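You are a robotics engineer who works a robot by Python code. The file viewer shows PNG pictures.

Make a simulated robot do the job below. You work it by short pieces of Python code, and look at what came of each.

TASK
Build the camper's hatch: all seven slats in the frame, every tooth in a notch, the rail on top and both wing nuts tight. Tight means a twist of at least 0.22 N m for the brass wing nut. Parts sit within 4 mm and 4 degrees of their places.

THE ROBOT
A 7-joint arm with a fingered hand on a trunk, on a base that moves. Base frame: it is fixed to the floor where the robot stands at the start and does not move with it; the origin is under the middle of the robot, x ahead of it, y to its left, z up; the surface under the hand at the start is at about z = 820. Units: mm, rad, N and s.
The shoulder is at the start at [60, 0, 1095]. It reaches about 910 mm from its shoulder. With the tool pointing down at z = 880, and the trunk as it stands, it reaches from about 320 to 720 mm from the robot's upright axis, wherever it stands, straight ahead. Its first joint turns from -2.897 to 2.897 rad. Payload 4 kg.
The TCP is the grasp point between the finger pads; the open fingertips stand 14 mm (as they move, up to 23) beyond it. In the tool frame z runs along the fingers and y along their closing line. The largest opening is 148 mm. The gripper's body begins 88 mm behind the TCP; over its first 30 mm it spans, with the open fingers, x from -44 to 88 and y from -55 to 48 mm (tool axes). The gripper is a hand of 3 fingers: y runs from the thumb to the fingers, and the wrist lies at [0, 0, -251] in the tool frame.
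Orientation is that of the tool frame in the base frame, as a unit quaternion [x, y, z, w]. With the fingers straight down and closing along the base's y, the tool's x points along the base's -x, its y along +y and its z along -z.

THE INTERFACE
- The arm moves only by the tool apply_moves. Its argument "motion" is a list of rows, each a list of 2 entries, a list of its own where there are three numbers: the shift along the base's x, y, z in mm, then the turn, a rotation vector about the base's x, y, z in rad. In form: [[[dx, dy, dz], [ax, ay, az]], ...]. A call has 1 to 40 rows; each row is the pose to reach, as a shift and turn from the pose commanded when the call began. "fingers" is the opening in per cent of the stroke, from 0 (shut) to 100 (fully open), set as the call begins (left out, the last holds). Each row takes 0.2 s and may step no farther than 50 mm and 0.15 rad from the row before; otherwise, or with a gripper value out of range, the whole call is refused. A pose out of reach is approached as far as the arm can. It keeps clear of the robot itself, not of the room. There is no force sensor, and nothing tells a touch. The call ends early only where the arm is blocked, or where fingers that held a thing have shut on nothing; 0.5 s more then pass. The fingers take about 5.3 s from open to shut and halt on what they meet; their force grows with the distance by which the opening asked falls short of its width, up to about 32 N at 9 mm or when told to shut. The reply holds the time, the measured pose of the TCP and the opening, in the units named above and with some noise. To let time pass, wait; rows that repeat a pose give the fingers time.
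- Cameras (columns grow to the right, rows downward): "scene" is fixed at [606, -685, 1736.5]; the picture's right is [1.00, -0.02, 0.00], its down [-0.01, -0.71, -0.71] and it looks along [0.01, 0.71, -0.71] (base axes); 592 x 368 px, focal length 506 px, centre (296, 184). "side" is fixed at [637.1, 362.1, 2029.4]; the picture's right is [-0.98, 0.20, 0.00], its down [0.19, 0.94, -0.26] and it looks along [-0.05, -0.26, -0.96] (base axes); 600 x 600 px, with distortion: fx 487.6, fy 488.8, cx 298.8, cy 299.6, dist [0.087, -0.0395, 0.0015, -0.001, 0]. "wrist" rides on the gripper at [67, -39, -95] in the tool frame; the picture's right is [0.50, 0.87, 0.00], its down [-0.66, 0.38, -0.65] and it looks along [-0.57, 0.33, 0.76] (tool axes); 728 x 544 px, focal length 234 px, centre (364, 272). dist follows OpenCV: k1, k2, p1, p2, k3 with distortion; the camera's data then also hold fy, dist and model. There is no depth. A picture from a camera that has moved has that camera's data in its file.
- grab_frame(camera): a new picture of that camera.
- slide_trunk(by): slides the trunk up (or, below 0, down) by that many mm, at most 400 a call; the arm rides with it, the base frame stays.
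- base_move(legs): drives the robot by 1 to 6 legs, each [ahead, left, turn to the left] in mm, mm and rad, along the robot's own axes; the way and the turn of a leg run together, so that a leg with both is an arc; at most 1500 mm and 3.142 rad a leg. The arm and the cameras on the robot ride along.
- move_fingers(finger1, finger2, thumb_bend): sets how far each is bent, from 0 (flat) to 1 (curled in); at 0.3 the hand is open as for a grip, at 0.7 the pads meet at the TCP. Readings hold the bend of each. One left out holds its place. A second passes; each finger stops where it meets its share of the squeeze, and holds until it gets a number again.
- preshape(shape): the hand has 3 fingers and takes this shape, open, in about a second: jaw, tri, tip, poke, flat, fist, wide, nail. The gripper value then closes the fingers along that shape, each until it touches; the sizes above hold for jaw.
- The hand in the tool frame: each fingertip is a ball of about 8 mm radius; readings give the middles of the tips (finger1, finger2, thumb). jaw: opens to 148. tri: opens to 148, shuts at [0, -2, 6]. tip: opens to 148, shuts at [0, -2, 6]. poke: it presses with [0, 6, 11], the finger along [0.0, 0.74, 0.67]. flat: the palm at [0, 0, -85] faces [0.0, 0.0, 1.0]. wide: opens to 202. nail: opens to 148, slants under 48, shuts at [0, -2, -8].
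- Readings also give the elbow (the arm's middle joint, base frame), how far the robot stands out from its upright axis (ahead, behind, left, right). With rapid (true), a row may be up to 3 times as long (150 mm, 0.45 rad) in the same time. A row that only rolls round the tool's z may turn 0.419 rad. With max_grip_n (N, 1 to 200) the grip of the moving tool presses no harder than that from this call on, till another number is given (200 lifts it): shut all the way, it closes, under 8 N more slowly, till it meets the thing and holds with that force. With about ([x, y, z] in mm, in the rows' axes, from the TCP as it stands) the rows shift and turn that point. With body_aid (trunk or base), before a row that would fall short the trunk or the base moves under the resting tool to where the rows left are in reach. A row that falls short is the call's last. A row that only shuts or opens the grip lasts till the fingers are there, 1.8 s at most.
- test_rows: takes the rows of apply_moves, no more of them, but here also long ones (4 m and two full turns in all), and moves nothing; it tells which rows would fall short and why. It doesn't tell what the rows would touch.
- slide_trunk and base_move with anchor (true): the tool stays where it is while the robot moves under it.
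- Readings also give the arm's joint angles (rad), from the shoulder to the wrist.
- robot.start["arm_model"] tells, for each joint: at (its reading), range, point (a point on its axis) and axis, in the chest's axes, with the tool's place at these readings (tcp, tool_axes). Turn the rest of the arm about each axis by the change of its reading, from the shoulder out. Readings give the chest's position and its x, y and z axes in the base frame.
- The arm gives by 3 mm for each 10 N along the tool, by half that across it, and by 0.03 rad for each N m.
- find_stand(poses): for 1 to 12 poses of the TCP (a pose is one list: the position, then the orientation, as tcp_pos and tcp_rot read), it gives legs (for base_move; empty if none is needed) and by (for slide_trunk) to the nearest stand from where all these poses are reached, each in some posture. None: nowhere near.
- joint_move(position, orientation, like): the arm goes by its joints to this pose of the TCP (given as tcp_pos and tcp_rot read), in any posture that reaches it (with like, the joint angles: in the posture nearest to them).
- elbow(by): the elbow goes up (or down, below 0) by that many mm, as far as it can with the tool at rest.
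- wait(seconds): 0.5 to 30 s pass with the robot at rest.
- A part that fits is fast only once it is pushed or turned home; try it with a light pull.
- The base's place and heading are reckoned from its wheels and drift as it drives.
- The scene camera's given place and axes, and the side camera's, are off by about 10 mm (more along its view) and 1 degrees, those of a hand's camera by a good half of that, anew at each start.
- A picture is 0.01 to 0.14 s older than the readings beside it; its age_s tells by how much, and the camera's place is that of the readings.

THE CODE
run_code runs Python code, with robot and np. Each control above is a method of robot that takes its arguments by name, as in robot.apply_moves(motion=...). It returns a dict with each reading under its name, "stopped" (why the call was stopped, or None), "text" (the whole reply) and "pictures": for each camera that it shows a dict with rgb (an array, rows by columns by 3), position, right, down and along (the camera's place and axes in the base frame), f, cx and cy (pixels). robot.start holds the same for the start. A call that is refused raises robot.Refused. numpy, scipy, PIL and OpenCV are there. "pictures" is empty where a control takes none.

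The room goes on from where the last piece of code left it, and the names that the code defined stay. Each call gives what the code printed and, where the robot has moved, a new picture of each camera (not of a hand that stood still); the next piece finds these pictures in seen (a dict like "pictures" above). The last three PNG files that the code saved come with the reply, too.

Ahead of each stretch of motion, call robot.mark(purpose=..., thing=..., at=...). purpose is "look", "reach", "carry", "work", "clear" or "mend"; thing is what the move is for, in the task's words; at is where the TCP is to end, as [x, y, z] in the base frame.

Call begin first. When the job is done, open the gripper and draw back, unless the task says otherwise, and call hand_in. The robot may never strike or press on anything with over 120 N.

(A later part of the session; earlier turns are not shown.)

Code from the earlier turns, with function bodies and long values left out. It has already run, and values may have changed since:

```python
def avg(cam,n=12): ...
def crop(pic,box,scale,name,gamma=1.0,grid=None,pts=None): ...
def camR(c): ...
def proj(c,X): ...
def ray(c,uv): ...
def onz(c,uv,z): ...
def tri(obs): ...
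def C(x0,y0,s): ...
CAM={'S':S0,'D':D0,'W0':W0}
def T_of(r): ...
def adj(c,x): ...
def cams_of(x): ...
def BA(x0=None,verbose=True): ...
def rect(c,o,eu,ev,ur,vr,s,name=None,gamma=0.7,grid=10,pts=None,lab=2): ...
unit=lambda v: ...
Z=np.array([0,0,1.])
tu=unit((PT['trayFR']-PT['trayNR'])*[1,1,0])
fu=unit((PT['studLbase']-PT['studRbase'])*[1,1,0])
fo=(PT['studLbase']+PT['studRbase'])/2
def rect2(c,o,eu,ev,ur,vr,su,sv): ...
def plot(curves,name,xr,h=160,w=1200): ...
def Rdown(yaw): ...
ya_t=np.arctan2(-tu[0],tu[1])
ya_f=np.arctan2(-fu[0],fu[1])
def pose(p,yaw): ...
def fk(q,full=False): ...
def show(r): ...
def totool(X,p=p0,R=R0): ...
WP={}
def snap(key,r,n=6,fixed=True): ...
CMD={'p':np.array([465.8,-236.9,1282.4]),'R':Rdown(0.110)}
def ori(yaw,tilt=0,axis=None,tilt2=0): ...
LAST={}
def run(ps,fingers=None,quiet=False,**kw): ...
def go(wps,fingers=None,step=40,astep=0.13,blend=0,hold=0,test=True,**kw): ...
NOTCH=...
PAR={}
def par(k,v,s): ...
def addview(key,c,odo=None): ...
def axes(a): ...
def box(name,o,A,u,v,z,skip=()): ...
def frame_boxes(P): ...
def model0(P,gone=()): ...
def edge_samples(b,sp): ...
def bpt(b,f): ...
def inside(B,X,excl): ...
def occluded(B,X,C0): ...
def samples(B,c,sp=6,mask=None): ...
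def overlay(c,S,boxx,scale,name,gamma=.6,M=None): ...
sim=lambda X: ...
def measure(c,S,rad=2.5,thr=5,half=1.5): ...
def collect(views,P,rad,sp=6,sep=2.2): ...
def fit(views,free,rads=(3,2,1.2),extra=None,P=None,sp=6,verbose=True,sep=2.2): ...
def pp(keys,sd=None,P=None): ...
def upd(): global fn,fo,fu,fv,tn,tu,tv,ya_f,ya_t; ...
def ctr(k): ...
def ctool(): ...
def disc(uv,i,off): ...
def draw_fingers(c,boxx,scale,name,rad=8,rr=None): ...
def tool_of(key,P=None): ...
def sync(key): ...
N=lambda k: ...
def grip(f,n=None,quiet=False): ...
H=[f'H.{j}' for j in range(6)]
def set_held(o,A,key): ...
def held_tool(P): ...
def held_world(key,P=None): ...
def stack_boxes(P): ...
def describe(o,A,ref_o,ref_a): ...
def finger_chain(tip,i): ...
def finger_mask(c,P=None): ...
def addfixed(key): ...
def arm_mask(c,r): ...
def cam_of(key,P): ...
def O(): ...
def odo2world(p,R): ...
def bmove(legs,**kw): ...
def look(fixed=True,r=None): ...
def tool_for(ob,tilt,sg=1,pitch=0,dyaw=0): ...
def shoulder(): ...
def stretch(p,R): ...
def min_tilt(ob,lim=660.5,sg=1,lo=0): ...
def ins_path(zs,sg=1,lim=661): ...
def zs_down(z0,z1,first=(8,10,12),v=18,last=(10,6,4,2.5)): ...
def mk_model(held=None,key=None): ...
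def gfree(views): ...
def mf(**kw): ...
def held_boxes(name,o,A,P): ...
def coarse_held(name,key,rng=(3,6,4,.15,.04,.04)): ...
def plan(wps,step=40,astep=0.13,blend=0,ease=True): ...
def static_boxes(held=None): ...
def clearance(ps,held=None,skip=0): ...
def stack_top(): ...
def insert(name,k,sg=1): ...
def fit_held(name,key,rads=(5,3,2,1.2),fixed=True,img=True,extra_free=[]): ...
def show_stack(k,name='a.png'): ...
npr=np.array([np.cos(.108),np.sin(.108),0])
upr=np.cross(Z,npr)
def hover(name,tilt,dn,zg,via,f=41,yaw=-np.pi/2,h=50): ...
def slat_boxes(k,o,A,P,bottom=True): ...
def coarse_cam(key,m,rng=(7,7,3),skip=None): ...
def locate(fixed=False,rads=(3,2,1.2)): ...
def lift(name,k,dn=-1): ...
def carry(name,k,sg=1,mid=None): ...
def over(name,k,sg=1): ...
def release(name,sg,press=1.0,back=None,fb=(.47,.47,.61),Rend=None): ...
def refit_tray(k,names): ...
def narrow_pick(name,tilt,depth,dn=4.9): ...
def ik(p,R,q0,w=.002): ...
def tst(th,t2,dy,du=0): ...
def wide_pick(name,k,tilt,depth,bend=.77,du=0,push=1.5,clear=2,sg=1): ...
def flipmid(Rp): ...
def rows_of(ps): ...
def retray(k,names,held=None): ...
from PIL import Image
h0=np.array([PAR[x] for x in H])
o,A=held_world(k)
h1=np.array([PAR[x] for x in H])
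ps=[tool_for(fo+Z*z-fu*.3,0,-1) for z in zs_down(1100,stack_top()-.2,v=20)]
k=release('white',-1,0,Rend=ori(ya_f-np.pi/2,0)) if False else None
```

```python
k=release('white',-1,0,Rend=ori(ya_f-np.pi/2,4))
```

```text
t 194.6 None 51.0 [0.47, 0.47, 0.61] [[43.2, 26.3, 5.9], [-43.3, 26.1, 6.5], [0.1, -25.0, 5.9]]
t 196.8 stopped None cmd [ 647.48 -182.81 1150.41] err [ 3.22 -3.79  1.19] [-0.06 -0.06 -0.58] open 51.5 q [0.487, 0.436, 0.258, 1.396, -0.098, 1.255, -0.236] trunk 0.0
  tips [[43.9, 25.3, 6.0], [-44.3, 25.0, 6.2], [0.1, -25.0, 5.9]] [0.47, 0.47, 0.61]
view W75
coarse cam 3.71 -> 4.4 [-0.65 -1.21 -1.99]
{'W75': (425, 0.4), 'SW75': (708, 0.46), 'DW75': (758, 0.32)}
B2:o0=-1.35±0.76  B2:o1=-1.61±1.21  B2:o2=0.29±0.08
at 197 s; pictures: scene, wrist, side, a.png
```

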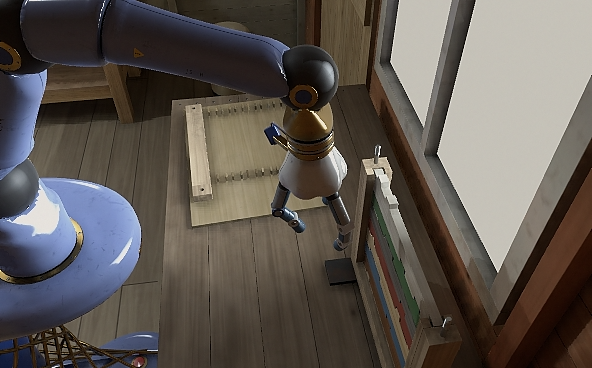

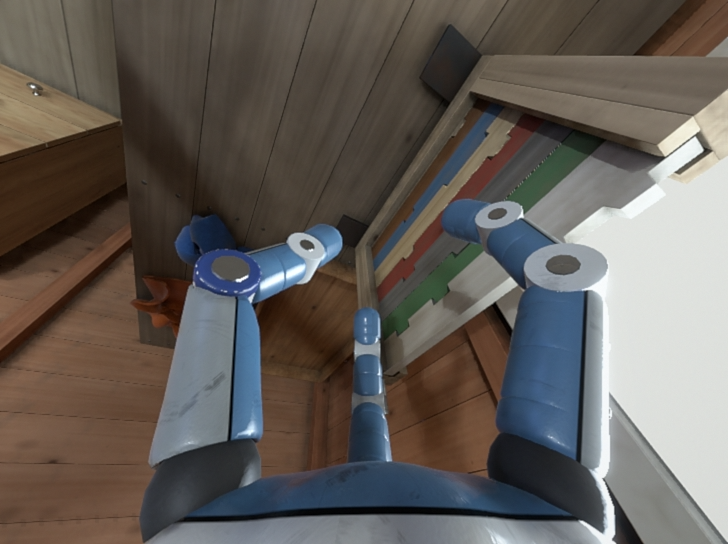

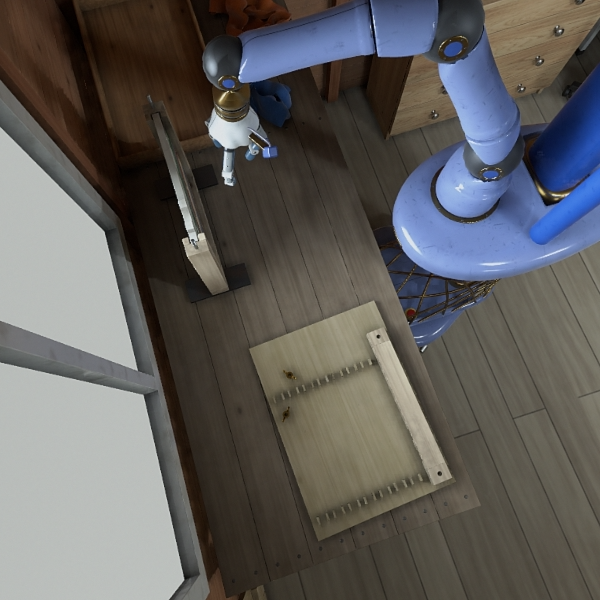

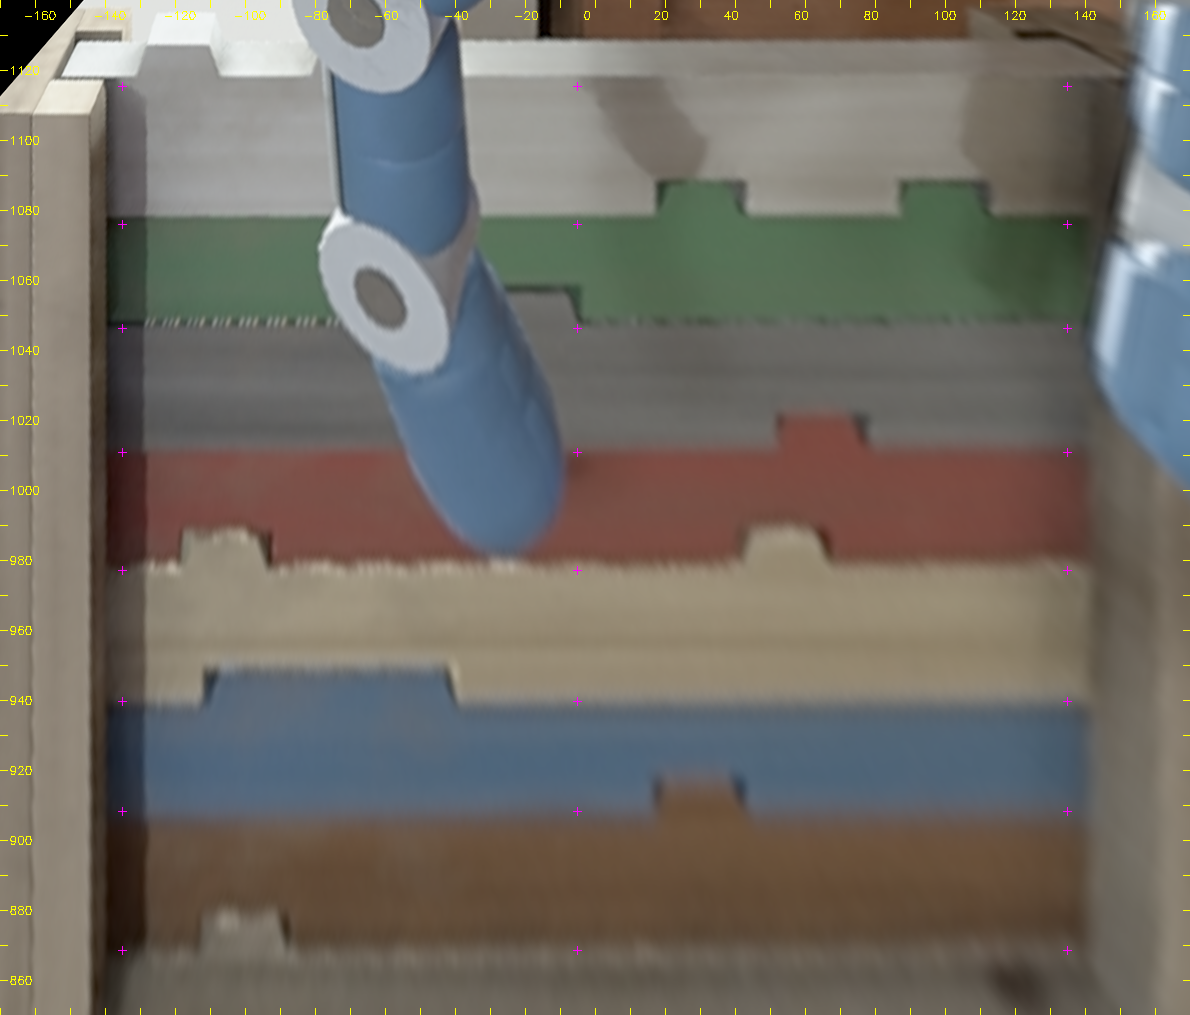

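```python
Ar=axes(PAR['rail.a']); rc=ctr('rail')+Z*(PAR['zt']+PAR['rail.h'])
def best_views(X,nrm=Z,n=5):
    out=[]
    for key in WP:
        try: c=cam_of(key,PAR)
        except Exception: continue
        uv=proj(c,np.array([X]))[0]; v=c['position']-X; d=-v@c['along']
        if d>10 and 8<uv[0]<720 and 8<uv[1]<536:
            m=CAM[key].get('mask'); 
            if m is not None and m[int(uv[1]),int(uv[0])]: continue
            out.append((round(d),key,np.round(uv),round(float(v@nrm/np.linalg.norm(v)),2)))
    return sorted(out,key=lambda x:x[0])[:n]
ims=[]
for s in (1,-1):
    X=rc+Ar[0]*167.5*s; bv=best_views(X,n=4); print(s,bv)
    ims.append(np.hstack([rect(cam_of(b[1],PAR),X,Ar[0],Ar[1],(-20,20),(-25,25),8,None,grid=5) for b in bv]))
Image.fromarray(np.vstack(ims)).save('a.png')
ims=[]
for s in (1,-1):
    X=fo+fu*167.5*s+Z*1150; bv=best_views(X,n=6); print(s,bv); row=[]
    for b in bv:
        c=cam_of(b[1],PAR); v=c['position']-X; e=np.cross(Z,v); e/=np.linalg.norm(e)
        row.append(rect(c,X-Z*1150,e,Z,(-14,14),(1110,1170),8,None,grid=5))
    ims.append(np.hstack(row))
Image.fromarray(np.vstack(ims)).save('b.png')
```

```text
1 [(269, 'W65', array([396., 384.]), 0.34), (270, 'W66', array([397., 384.]), 0.34), (305, 'W64', array([387., 343.]), 0.48)]
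-1 [(119, 'W14', array([600.,  73.]), 0.76), (132, 'W67', array([709.,  40.]), 0.62), (178, 'W6', array([ 50., 344.]), 0.36), (178, 'W7', array([ 50., 345.]), 0.36)]
Traceback (most recent call last):
  File "code85", line 17, in <module>
    Image.fromarray(np.vstack(ims)).save('a.png')
                    ~~~~~~~~~^^^^^
ValueError: all the input array dimensions except for the concatenation axis must match exactly, but along dimension 1, the array at index 0 has size 960 and the array at index 1 has size 1280
at 197 s; pictures: none, as the robot has not moved
```

```python
def sheet(rows,name):
    rows=[np.hstack(r) if isinstance(r,list) else r for r in rows]; w=max(r.shape[1] for r in rows)
    Image.fromarray(np.vstack([np.pad(r,((0,0),(0,w-r.shape[1]),(0,0))) for r in rows])).save(name)
sheet(ims,'a.png')
ims=[]
for s in (1,-1):
    X=fo+fu*167.5*s+Z*1150; bv=best_views(X,n=6); print(s,bv); row=[]
    for b in bv:
        c=cam_of(b[1],PAR); v=c['position']-X; e=np.cross(Z,v); e/=np.linalg.norm(e)
        row.append(rect(c,X-Z*1150,e,Z,(-14,14),(1110,1170),8,None,grid=5))
    if row: ims.append(row)
sheet(ims,'b.png')
```

```text
1 [(325, 'W3', array([306., 434.]), 0.24)]
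-1 [(205, 'W19', array([289., 418.]), 0.25), (205, 'W61', array([285., 417.]), 0.23), (206, 'W41', array([285., 415.]), 0.23), (206, 'W74', array([281., 419.]), 0.18), (210, 'W70', array([282., 409.]), 0.29), (210, 'W71', array([283., 408.]), 0.29)]
at 197 s; pictures: a.png, b.png
```

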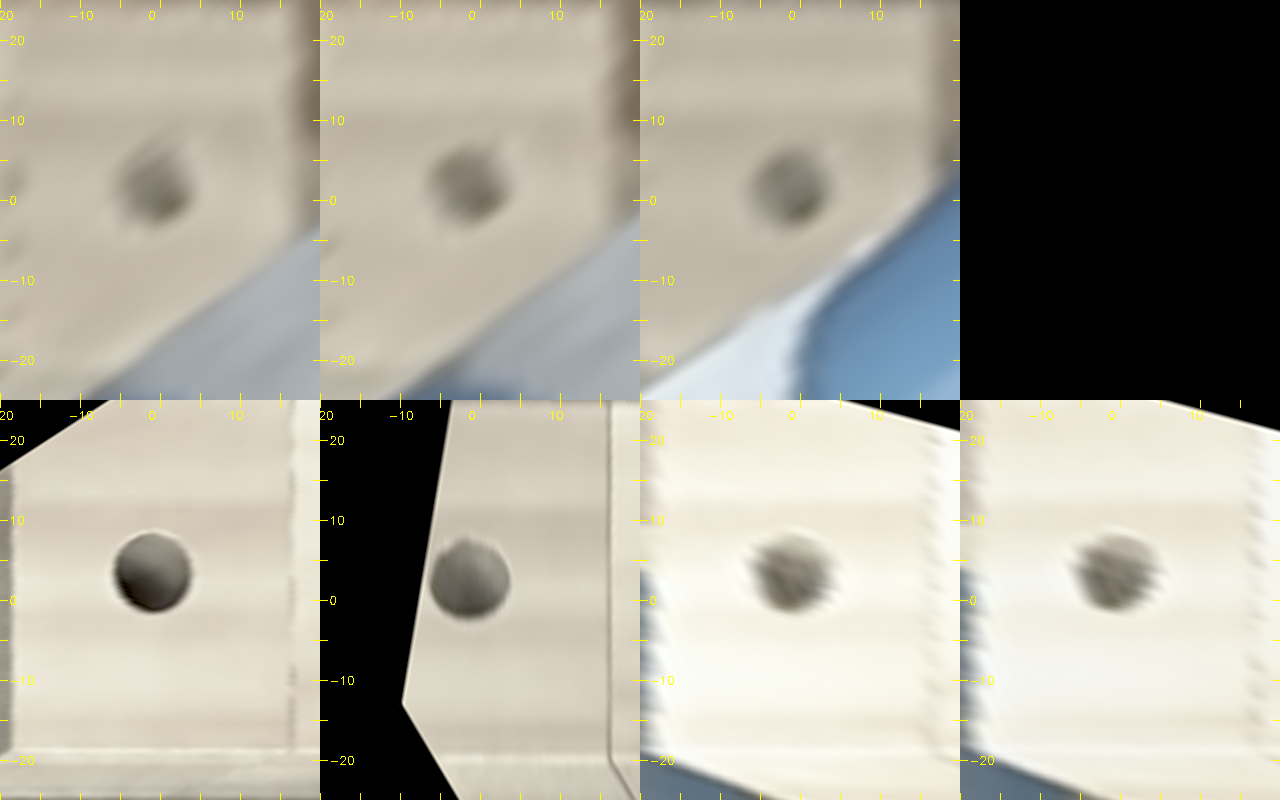

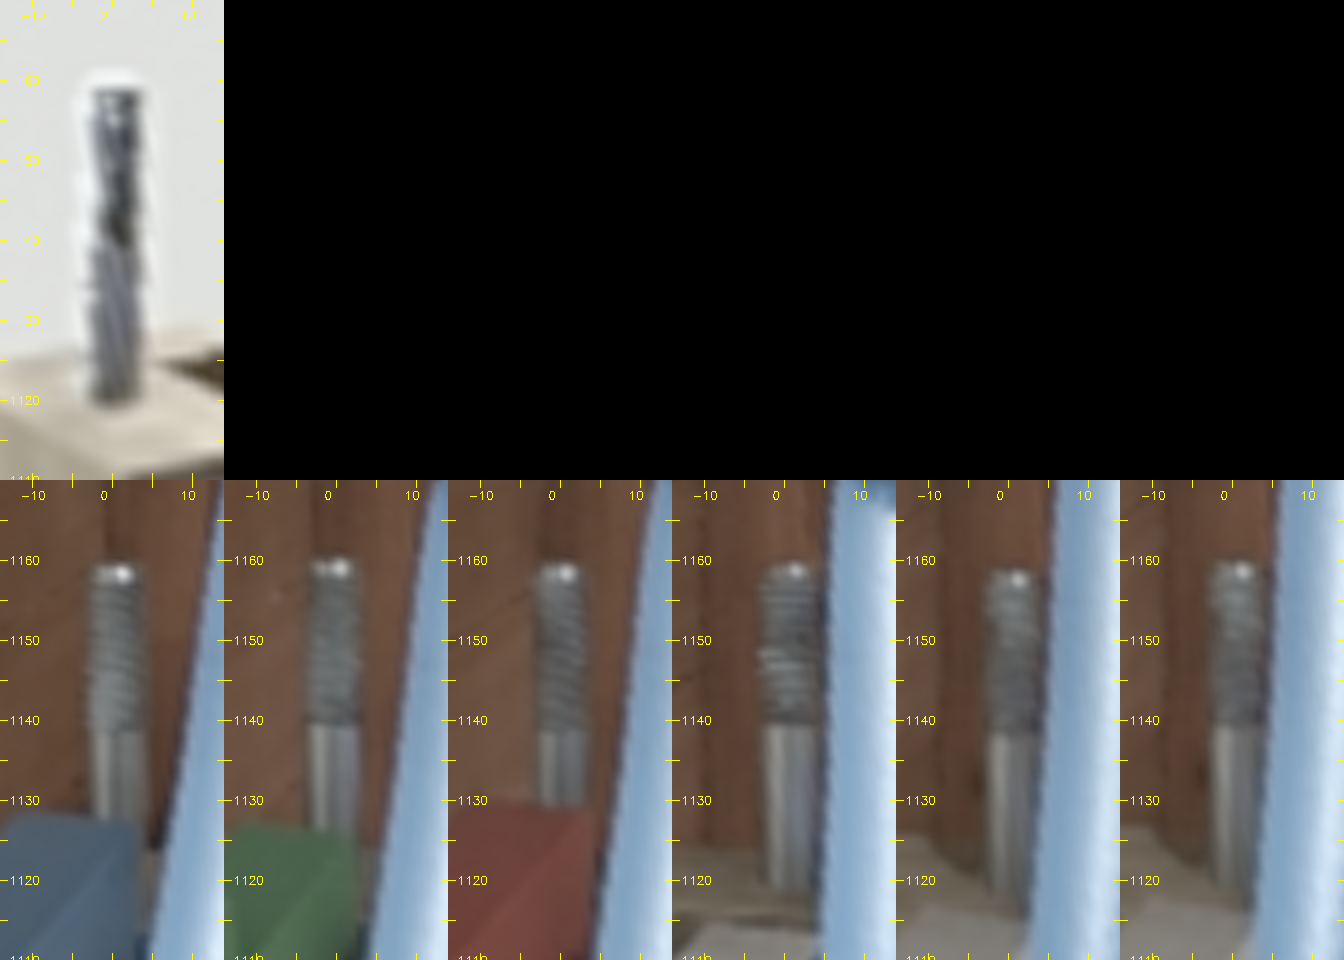

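```python
print(NOTCH.get('rail'))
for yc in (0,6,16):
    for zb in (1163,1168):
        for t in np.arange(0,14,.1):
            R=ori(ya_f-np.pi/2,t); p=fo+Z*(zb+12)-R.apply([0,yc,6])
            if stretch(p,R)<=660: print(yc,zb,round(t,1)); break
```

```text
None
0 1163 10.4
0 1168 10.9
6 1163 9.0
6 1168 9.5
16 1163 6.8
16 1168 7.3
at 197 s; pictures: none, as the robot has not moved
```

```python
s=robot.start['pictures']; print(robot.start['fingertips'],robot.start['tcp_pos'],robot.start['tcp_rot'])
Image.fromarray(s['wrist']['rgb']).save('a.png')
uv=proj(cam_of('S'+k,PAR),np.array([robot.start['tcp_pos']]))[0]; x,y=uv.astype(int)
crop(s['scene'],(max(0,x-90),max(0,y-110),x+90,y+60),5,'b.png')
print({key:WP[key].keys() for key in list(WP)[:1]})
```

```text
[[71.2, 40.8, 6.2], [-71.7, 41.0, 5.9], [0.4, -81.8, 5.6]] [371.3, -136.5, 1222.6] [-0.001, 1.0, 0.001, 0.0]
{'W2': dict_keys(['position', 'right', 'down', 'along', 'f', 'cx', 'cy', 'age_s', 'rgb', 'f32', 'spread', 'r', 'S', 'D', 'mask'])}
at 197 s; pictures: a.png, b.png
```

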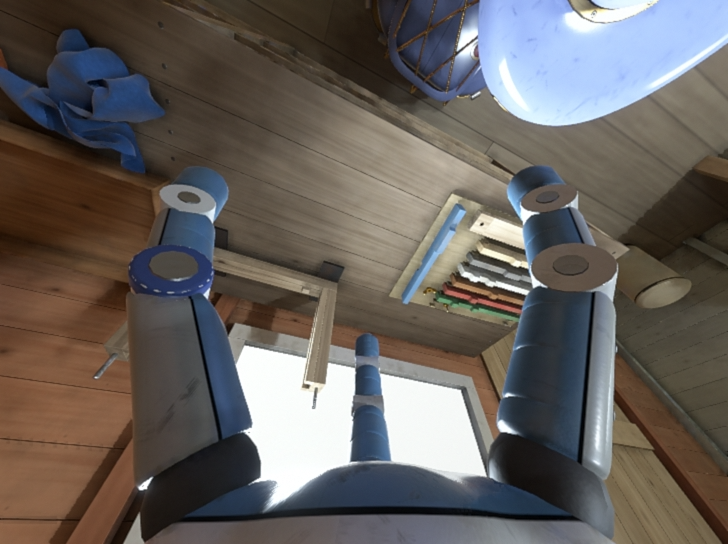

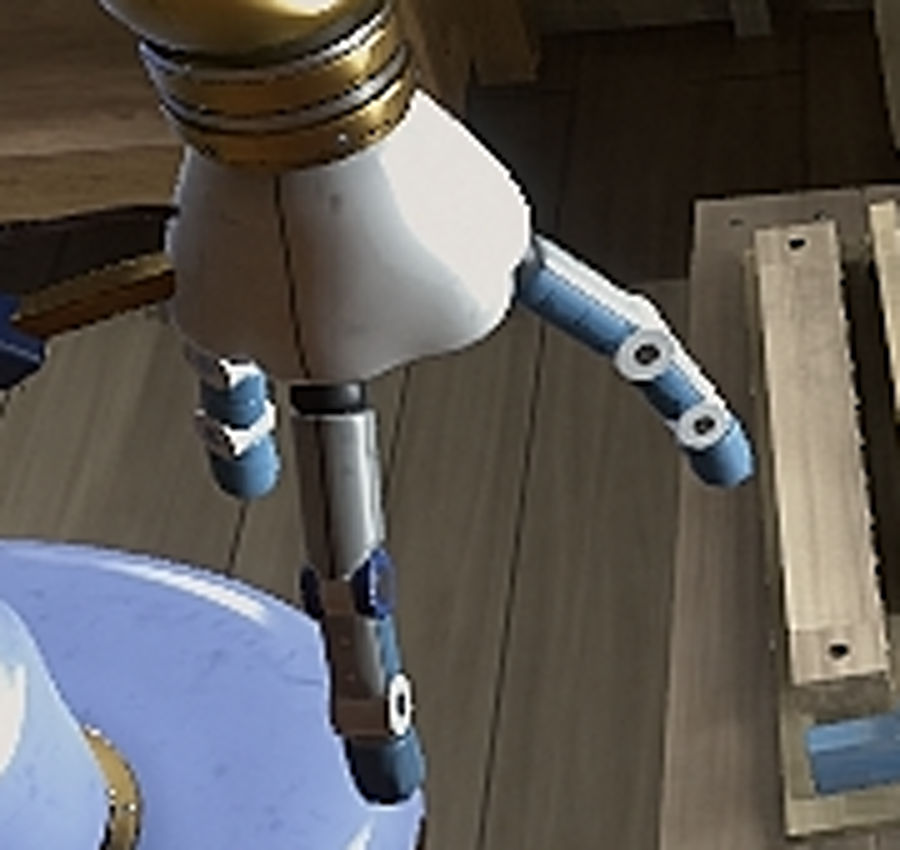

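```python
def rail_boxes(o,A,P): return [box('rail',o,A,(-P['rail.L']/2,P['rail.L']/2),(-P['rail.W']/2,P['rail.W']/2),(0,P['rail.h']))]
NOTCH['rail']=[(70,26),(120,26)]
retray(k,['rail','tray'])
sync(k)
print(ctr('rail'),np.degrees(PAR['rail.a']), axes(PAR['rail.a']))
robot.mark(purpose="reach",thing="rail",at=[float(x) for x in ctr('rail')+Z*850])
Ar=axes(PAR['rail.a']); Rg=ori(PAR['rail.a']-np.pi/2,3,Ar[0]); g=ctr('rail')+Z*850
wps=[(np.array([545,90,1050.]),ori(ya_t-np.pi/2,3)),(g+Z*62,Rg)]
ps=plan(wps,42,.13,2.5); cl=clearance(ps); print(min(cl),len(ps)); assert min(cl)[0]>12
go(wps,fingers=60,step=42,blend=2.5,max_grip_n=20)
k=look(); refit_tray(k,['rail'])
```

```text
{'SW75': (515, 0.42), 'DW75': (513, 0.34)}
{'rail.x': 0.78, 'rail.y': 0.05, 'rail.a': -0.34, 'tray.x': 0.04, 'tray.y': 0.06, 'tray.a': 0.03}
sync [0.5  0.02 0.5 ] [-0.09 -0.03 -0.18]
[369.64 351.3    0.  ] 10.006487164143335 [[-0.17  0.98  0.  ]
 [-0.98 -0.17  0.  ]
 [ 0.    0.    1.  ]]
(43, 'rail') 18
t 200.8 stopped None cmd [369.64 351.3  912.  ] err [ 2.86 -4.1  -0.6 ] [-0.09  0.06 -0.43] open 88.7 q [-0.768, 0.738, 0.328, 1.73, -0.405, 0.714, 1.26] trunk 0.0
  tips [[45.1, 25.6, 5.6], [-45.2, 25.6, 6.6], [-0.5, -52.0, 5.2]] [0.46, 0.46, 0.46]
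view W76
{'W76': (471, 0.33)}
rail.x=369.64±0.26  rail.y=351.06±0.61  rail.a=9.92±0.08
at 201 s; pictures: scene, wrist, side, b.png
```

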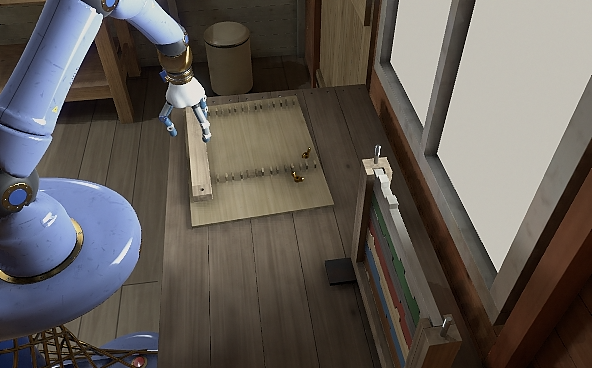

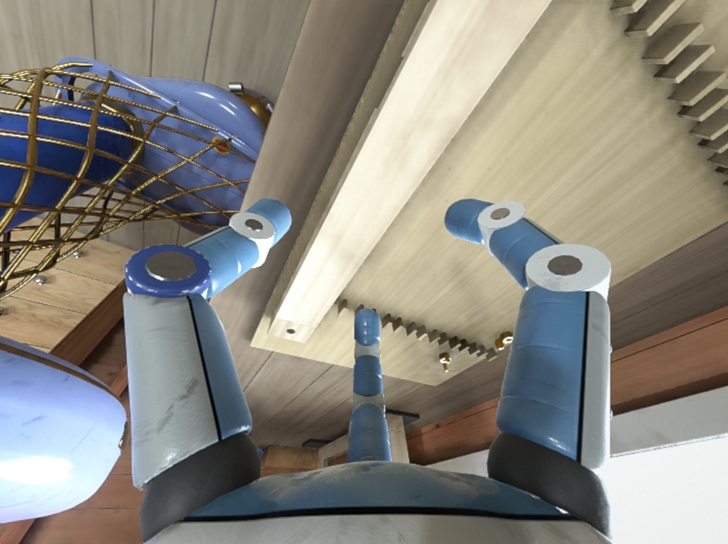

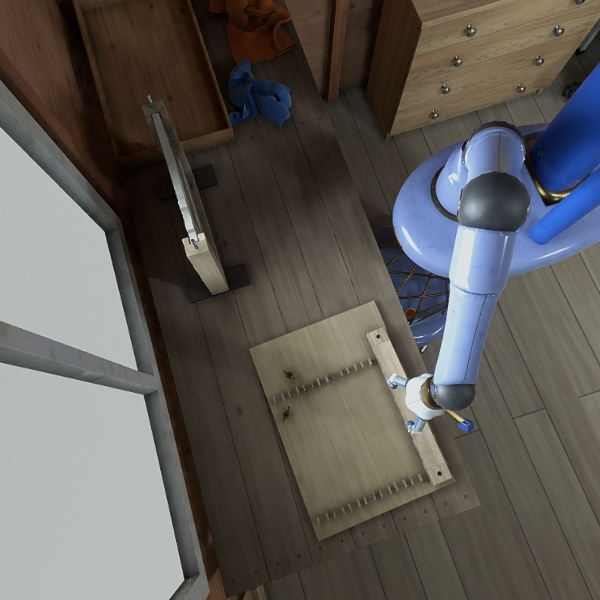

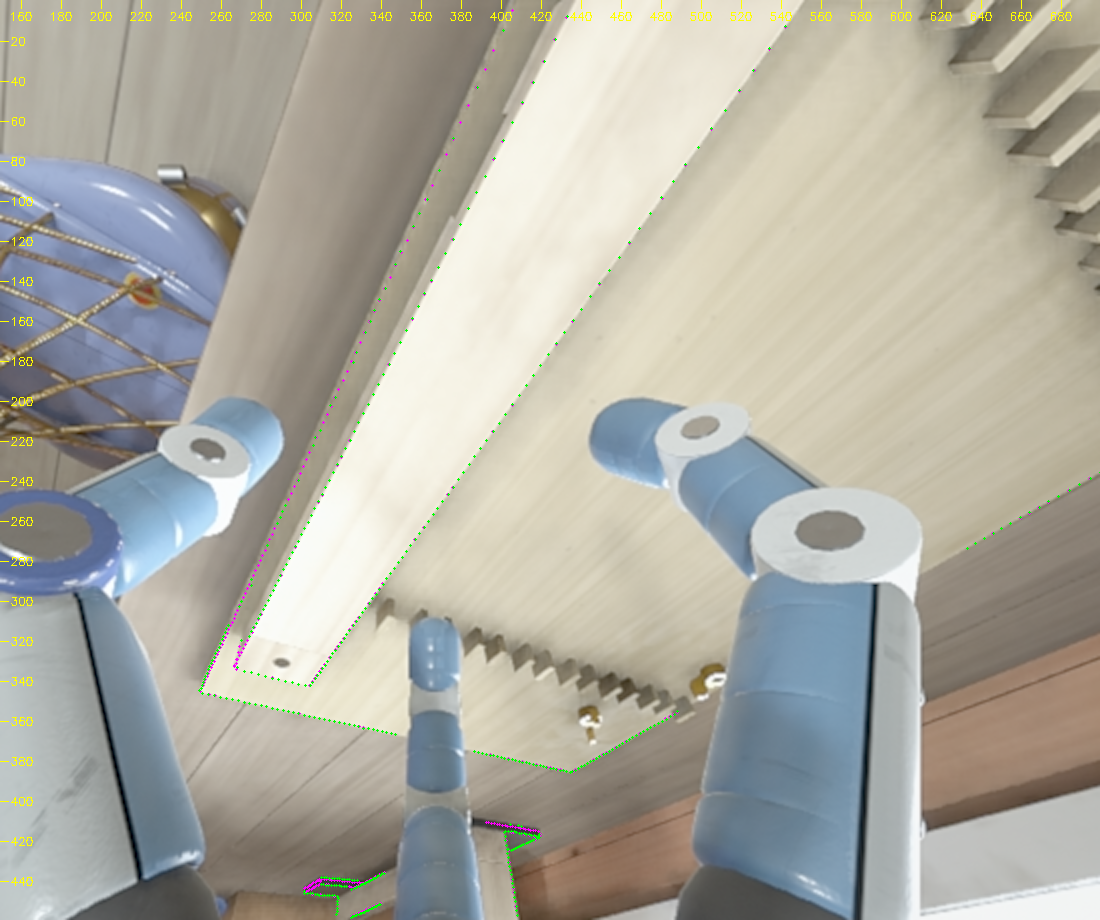

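```python
Ar=axes(PAR['rail.a']); c=cam_of(k,PAR)
crop(WP[k],(330,0,460,160),7,'a.png',gamma=1.6,grid=10)
crop(WP[k],(240,270,340,360),10,'b.png',gamma=2,grid=10)
# side views of the rail in older pictures
X=ctr('rail')+Z*(PAR['zt']+8)+Ar[0]*95-Ar[1]*22.5
print(best_views(X,-Ar[1],8))
X=ctr('rail')+Z*(PAR['zt']+8)-Ar[0]*150-Ar[1]*22.5
print(best_views(X,-Ar[1],8))
```

```text
[(90, 'W27', array([411.,  71.]), -0.26), (91, 'W28', array([413.,  74.]), -0.27), (94, 'W23', array([409.,  97.]), -0.25), (94, 'W24', array([409.,  98.]), -0.25), (121, 'W44', array([330.,  20.]), 0.17), (125, 'W26', array([388.,  68.]), -0.16), (133, 'W22', array([391.,  89.]), -0.19), (133, 'W29', array([391.,  49.]), -0.18)]
[(109, 'W15', array([638., 149.]), 0.26), (109, 'W16', array([638., 149.]), 0.26), (124, 'W64', array([680.,  19.]), 0.62), (142, 'W67', array([640.,  46.]), 0.61), (148, 'W14', array([556., 130.]), 0.2), (156, 'W36', array([ 12., 340.]), 0.42), (158, 'W37', array([ 17., 340.]), 0.42), (185, 'W58', array([ 20., 250.]), 0.49)]
at 201 s; pictures: a.png, b.png
```

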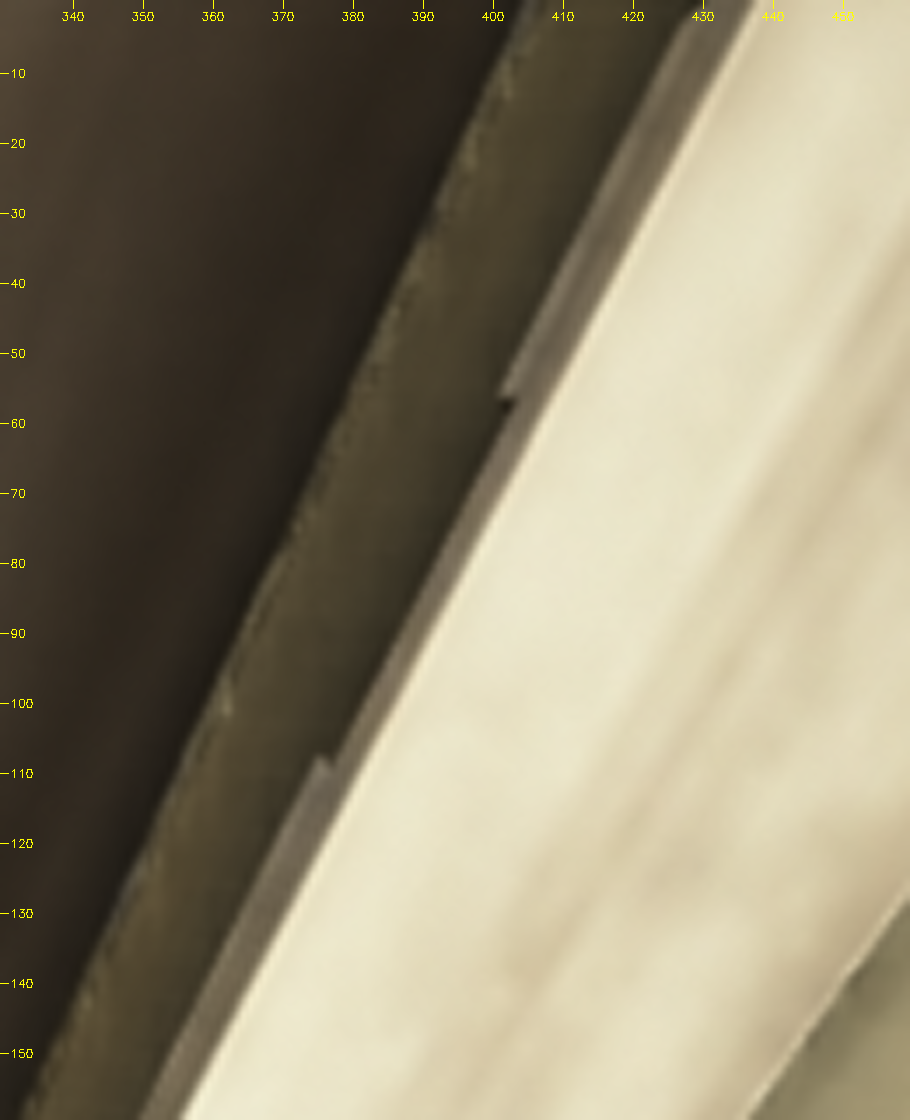

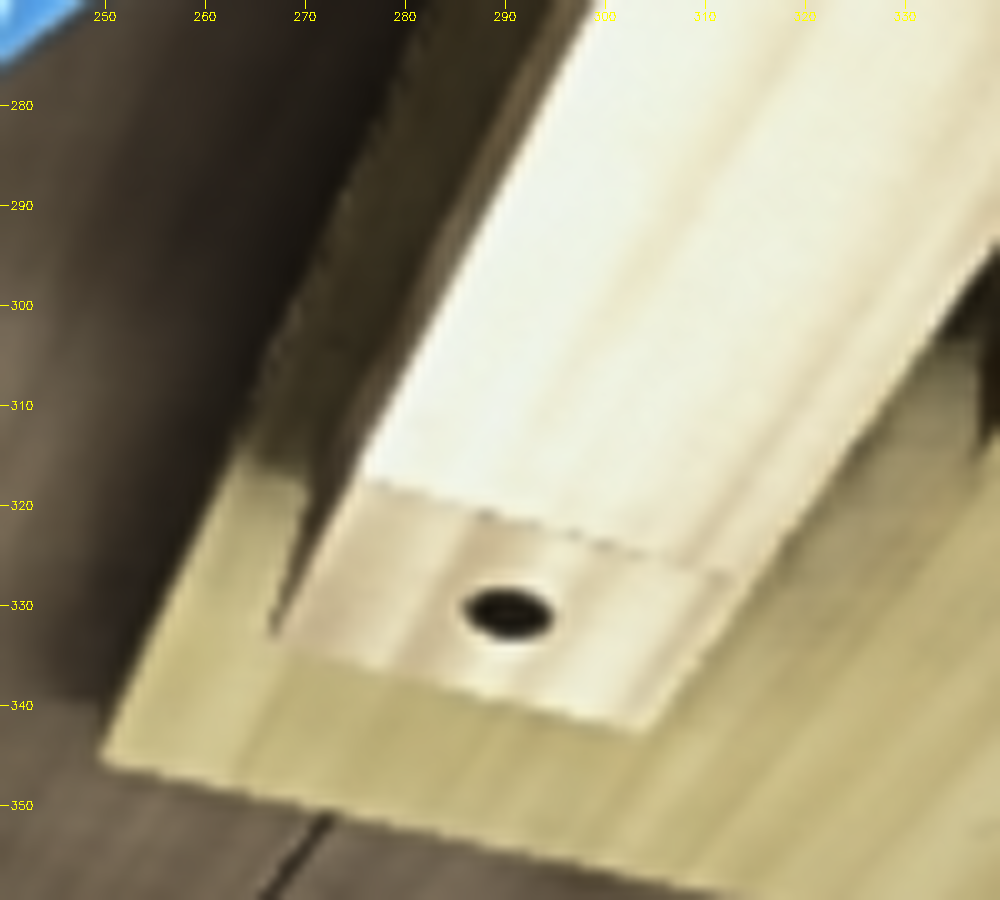

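```python
sync(k); Ar=axes(PAR['rail.a']); n=-Ar[1]; Rg=ori(PAR['rail.a']-np.pi/2,3,Ar[0])
c0=ctr('rail')+n*(22.5+7.8)+Z*(PAR['zt']+14)-Rg.apply([0,25.6,6])
print(c0)
go([(c0+n*3+Z*26,Rg,14),(c0+n*3+Z*3,Rg,8),(c0-n*1.0,Rg,5)]); kg=look(); m=mk_model(); addfixed(kg)
kk=['rail.x','rail.y','rail.a']
sd,Ms=fit({kg:m,k:m,'S'+kg:m,'D'+kg:m},N(kg)+N(k)+kk,rads=(3,2,1.2)); pp(kk,sd); print('at',tool_of(kg)[0]-(c0-n*1.0))
mf(thumb_bend=.68); k=look()
set_held(ctr('rail')+Z*PAR['zt'],axes(PAR['rail.a']),kg); pp(H)
coarse_held('rail',k,(2,8,4,.1,.03,.04)); fit_held('rail',k,rads=(2,1.2)); describe(*held_world(k),ctr('rail'),PAR['rail.a'])
```

```text
sync [-1.31  0.11  0.  ] [-0.12  0.07 -0.27]
[373.99 351.83 850.67]
t 203.0 stopped None cmd [373.01 351.65 850.67] err [ 1.89 -3.45  0.13] [-0.04  0.15  0.3 ] open 88.7 q [-0.805, 0.869, 0.269, 1.707, -0.445, 0.6, 1.279] trunk 0.0
  tips [[45.1, 25.6, 5.6], [-45.2, 25.6, 6.6], [-0.5, -52.0, 5.2]] [0.46, 0.46, 0.46]
view W77
{'W77': (186, 0.32), 'W76': (314, 0.33), 'SW77': (605, 0.37), 'DW77': (484, 0.31)}
rail.x=369.81±0.14  rail.y=351.19±0.25  rail.a=9.93±0.05
at [-0.46  0.57 -0.56]
t 204.3 None 57.2 [0.44, 0.44, 0.65] [[45.0, 32.9, 5.9], [-44.9, 33.0, 5.5], [0.8, -24.0, 9.6]]
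view W78
H.0=-0.50  H.1=-3.80  H.2=17.92  H.3=0.00  H.4=0.00  H.5=0.00
coarse 1.69 -> 5.21 [ 2.    7.91 -0.39] [ 0.73 -0.02 -0.14]
{'W78': (281, 0.28), 'SW78': (856, 0.38), 'DW78': (829, 0.27)}
H.0=-0.34±0.58  H.1=3.90±0.17  H.2=17.55±0.29  H.3=0.80±0.37  H.4=0.05±0.10  H.5=-0.14±0.07
  unmatched share 0.01
  bottom centre u=0.14 n=7.19 z=832.53 | +u end: dn=-0.41 dz=0.07 | lean(top toward +n) 0.84 deg
at 204 s; pictures: scene, wrist, side, a.png
```

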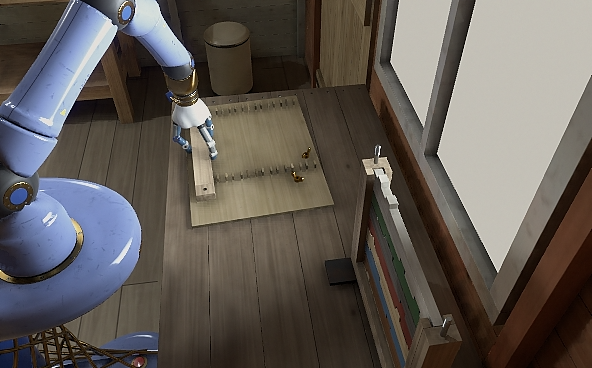

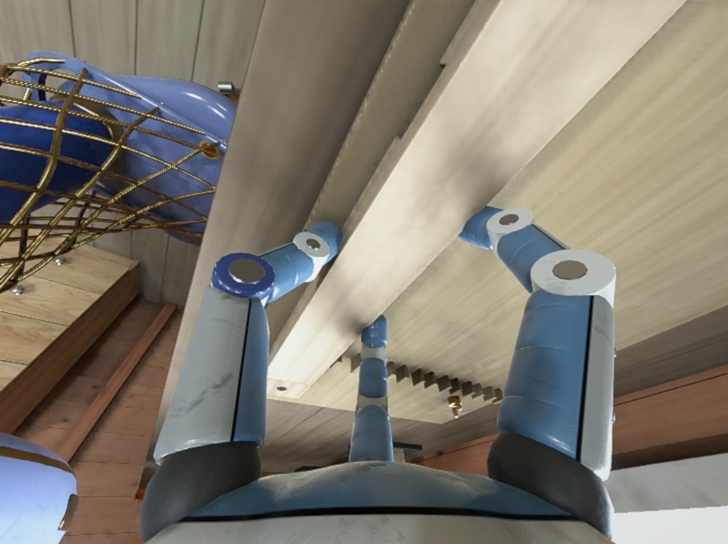

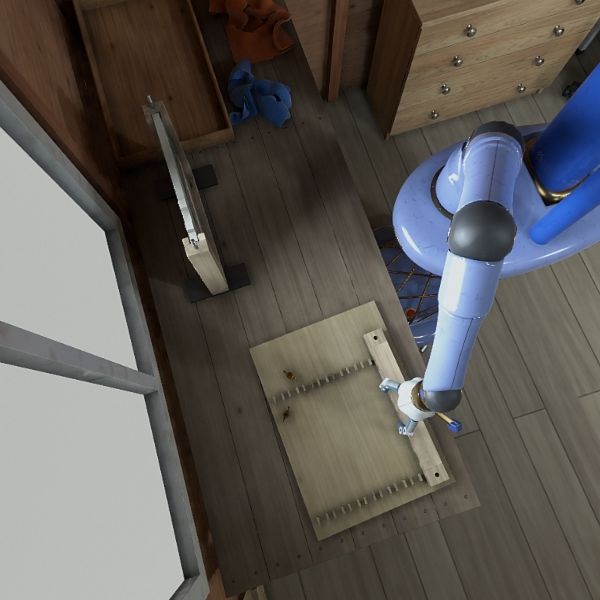

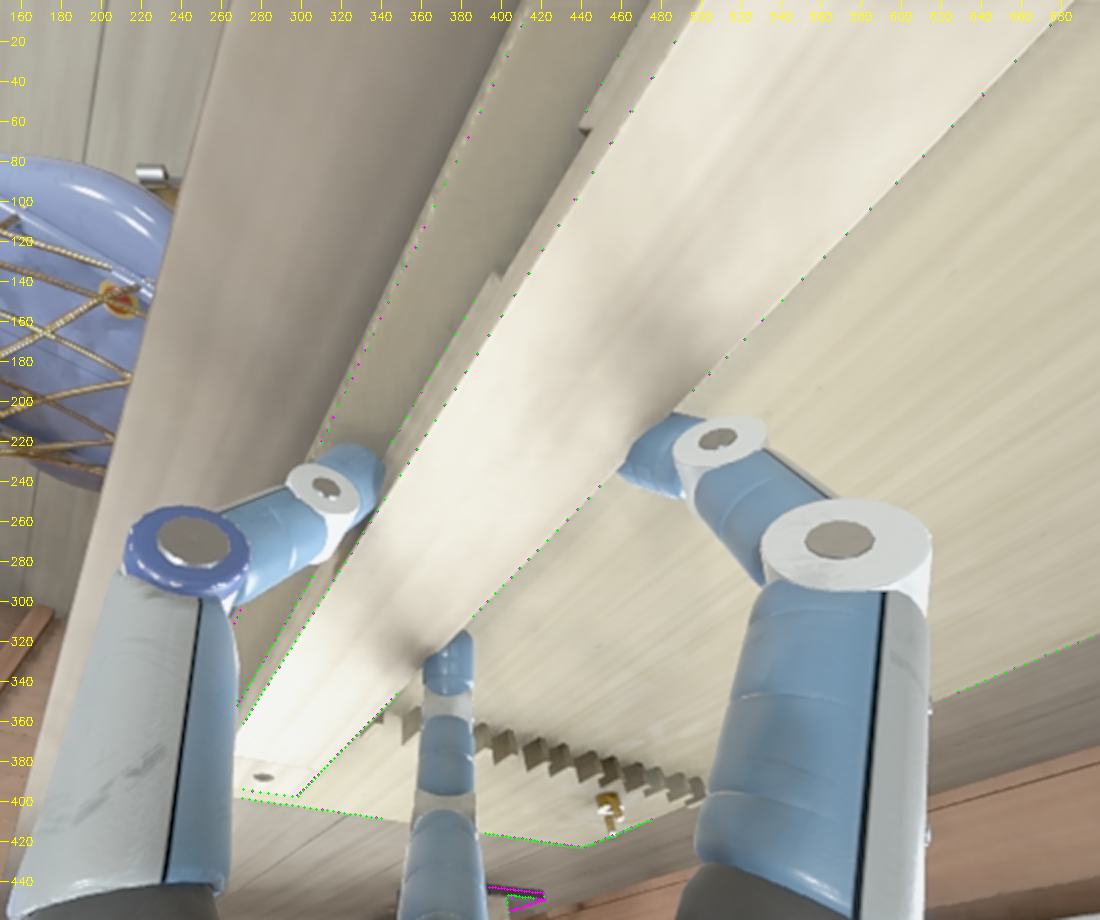

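```python
robot.mark(purpose="carry",thing="rail",at=[float(x) for x in fo+Z*1137])
sync(k); p=CMD['p']; kgrip=k
go([(p+Z*8-tn*1,None,7),(p+Z*18-tn*1,None,12),(p+Z*65-tu*12+tn*6,None,26)])
k=look(); coarse_held('rail',k,(2,5,4,.12,.03,.03)); fit_held('rail',k,rads=(3,2,1.2)); describe(*held_world(k),ctr('rail'),PAR['rail.a'])
```

```text
sync [-0.91  0.43 -0.81] [-0.13  0.1   0.33]
t 205.8 stopped None cmd [380.14 341.34 914.86] err [ 3.76 -4.94  0.34] [ 0.11 -0.11 -0.19] open 56.8 q [-0.719, 0.723, 0.346, 1.747, -0.414, 0.714, 1.227] trunk 0.0
  tips [[45.3, 35.5, 5.6], [-44.9, 36.4, 6.3], [-0.2, -20.0, 7.2]] [0.43, 0.43, 0.65]
view W79
coarse 1.78 -> 5.9 [-1.75  4.51 -0.9 ] [ 1.71  0.01 -0.04]
{'W79': (434, 0.26), 'SW79': (906, 0.34), 'DW79': (836, 0.27)}
H.0=-0.28±0.52  H.1=7.81±0.18  H.2=16.46±0.26  H.3=2.72±0.35  H.4=0.03±0.09  H.5=-0.17±0.06
  unmatched share 0.01
  bottom centre u=-12.62 n=18.37 z=899.68 | +u end: dn=-0.37 dz=0.30 | lean(top toward +n) 2.67 deg
at 206 s; pictures: scene, wrist, side, a.png
```

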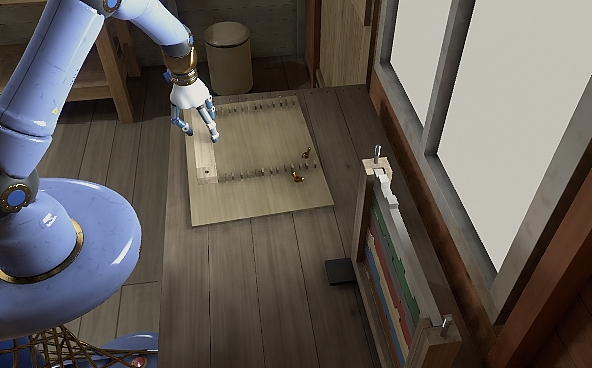

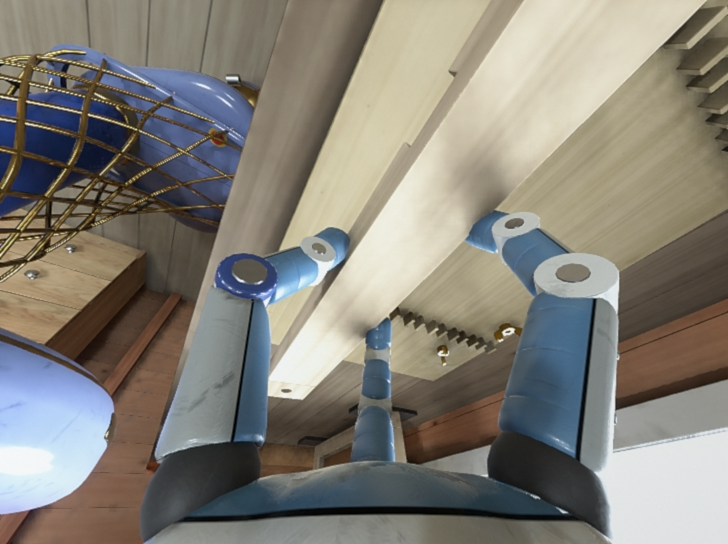

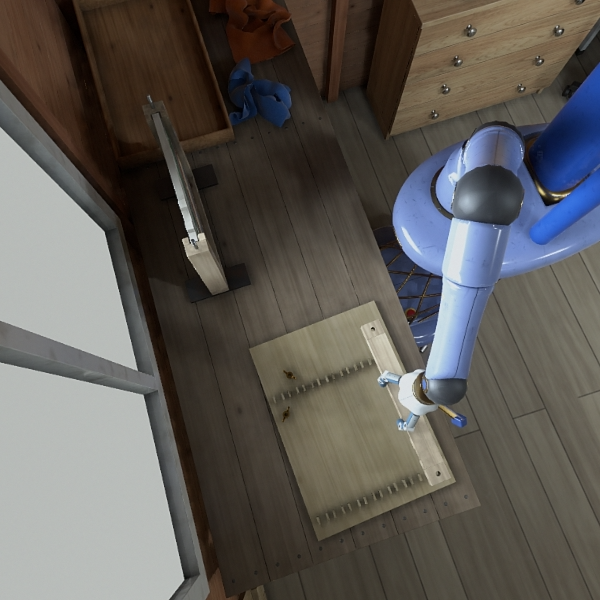

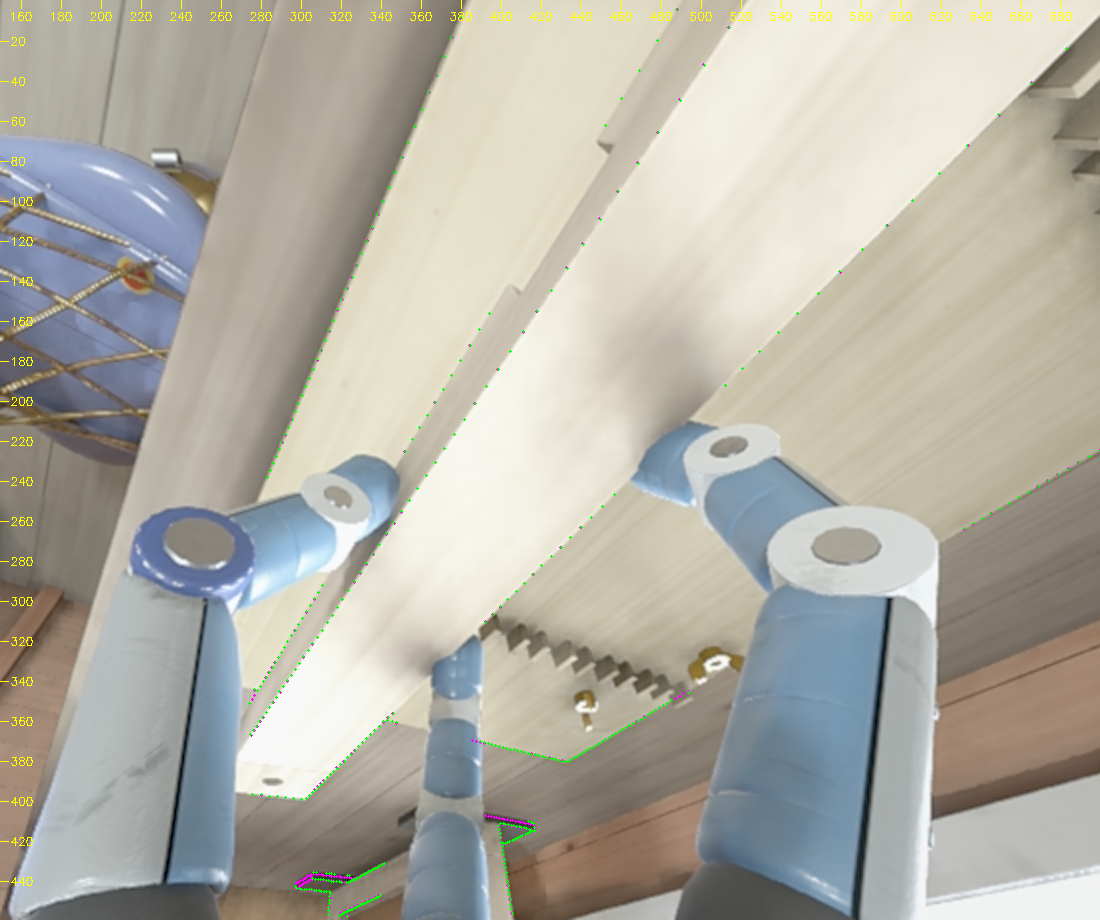

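```python
sync(k); klift=k
pre,Rp=tool_for(fo-fn*88+fu*150+Z*1168,0,1)
wps=[(np.array([520,190,1080.]),Rp),(pre,Rp)]
ps=plan(wps,34,.13,2); cl=clearance(ps,'rail'); print(min(cl),len(ps),stretch(pre,Rp)); assert min(cl[2:])[0]>12
go(wps,step=34,blend=2)
k=look(); coarse_cam(k,mk_model('rail',k),skip='rail'); fit_held('rail',k,rads=(5,3,2,1.2),extra_free=O()); describe(*held_world(k),fo,ya_f)
b=np.array(LAST['r']['robot x, y, heading']); print(b, b[:2]@npr[:2], b[:2]@upr[:2]); print(stretch(*tool_for(fo+Z*1163,0,1)))
```

```text
sync [ 1.37 -0.67  0.86] [ 0.12 -0.07 -0.04]
(59, 'stud') 19 572.5958201191273
t 209.9 stopped None cmd [ 668.94  -48.9  1183.61] err [ 2.36 -3.9   1.39] [-0.31  0.19 -0.17] open 56.8 q [0.236, 0.452, 0.298, 1.272, -0.138, 1.342, 0.038] trunk 0.0
  tips [[45.3, 35.5, 5.6], [-44.9, 36.4, 6.3], [0.3, -19.5, 7.8]] [0.43, 0.43, 0.65]
view W80
coarse cam 3.77 -> 4.36 [ 0.66  1.86 -3.  ]
{'W80': (279, 0.38), 'SW80': (793, 0.4), 'DW80': (789, 0.27)}
H.0=-0.75±0.34  H.1=7.68±0.18  H.2=16.42±0.26  H.3=3.28±0.32  H.4=0.09±0.08  H.5=-0.13±0.06  B2:o0=-0.83±0.73  B2:o1=2.77±1.28  B2:o2=0.19±0.09
  unmatched share 0.15
  bottom centre u=150.77 n=-88.22 z=1170.25 | +u end: dn=-0.02 dz=-0.32 | lean(top toward +n) 0.81 deg
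[  86.   -102.3     0.11] 74.4720008860964 -110.9739207382584
667.8725273426808
at 210 s; pictures: scene, wrist, side, a.png
```

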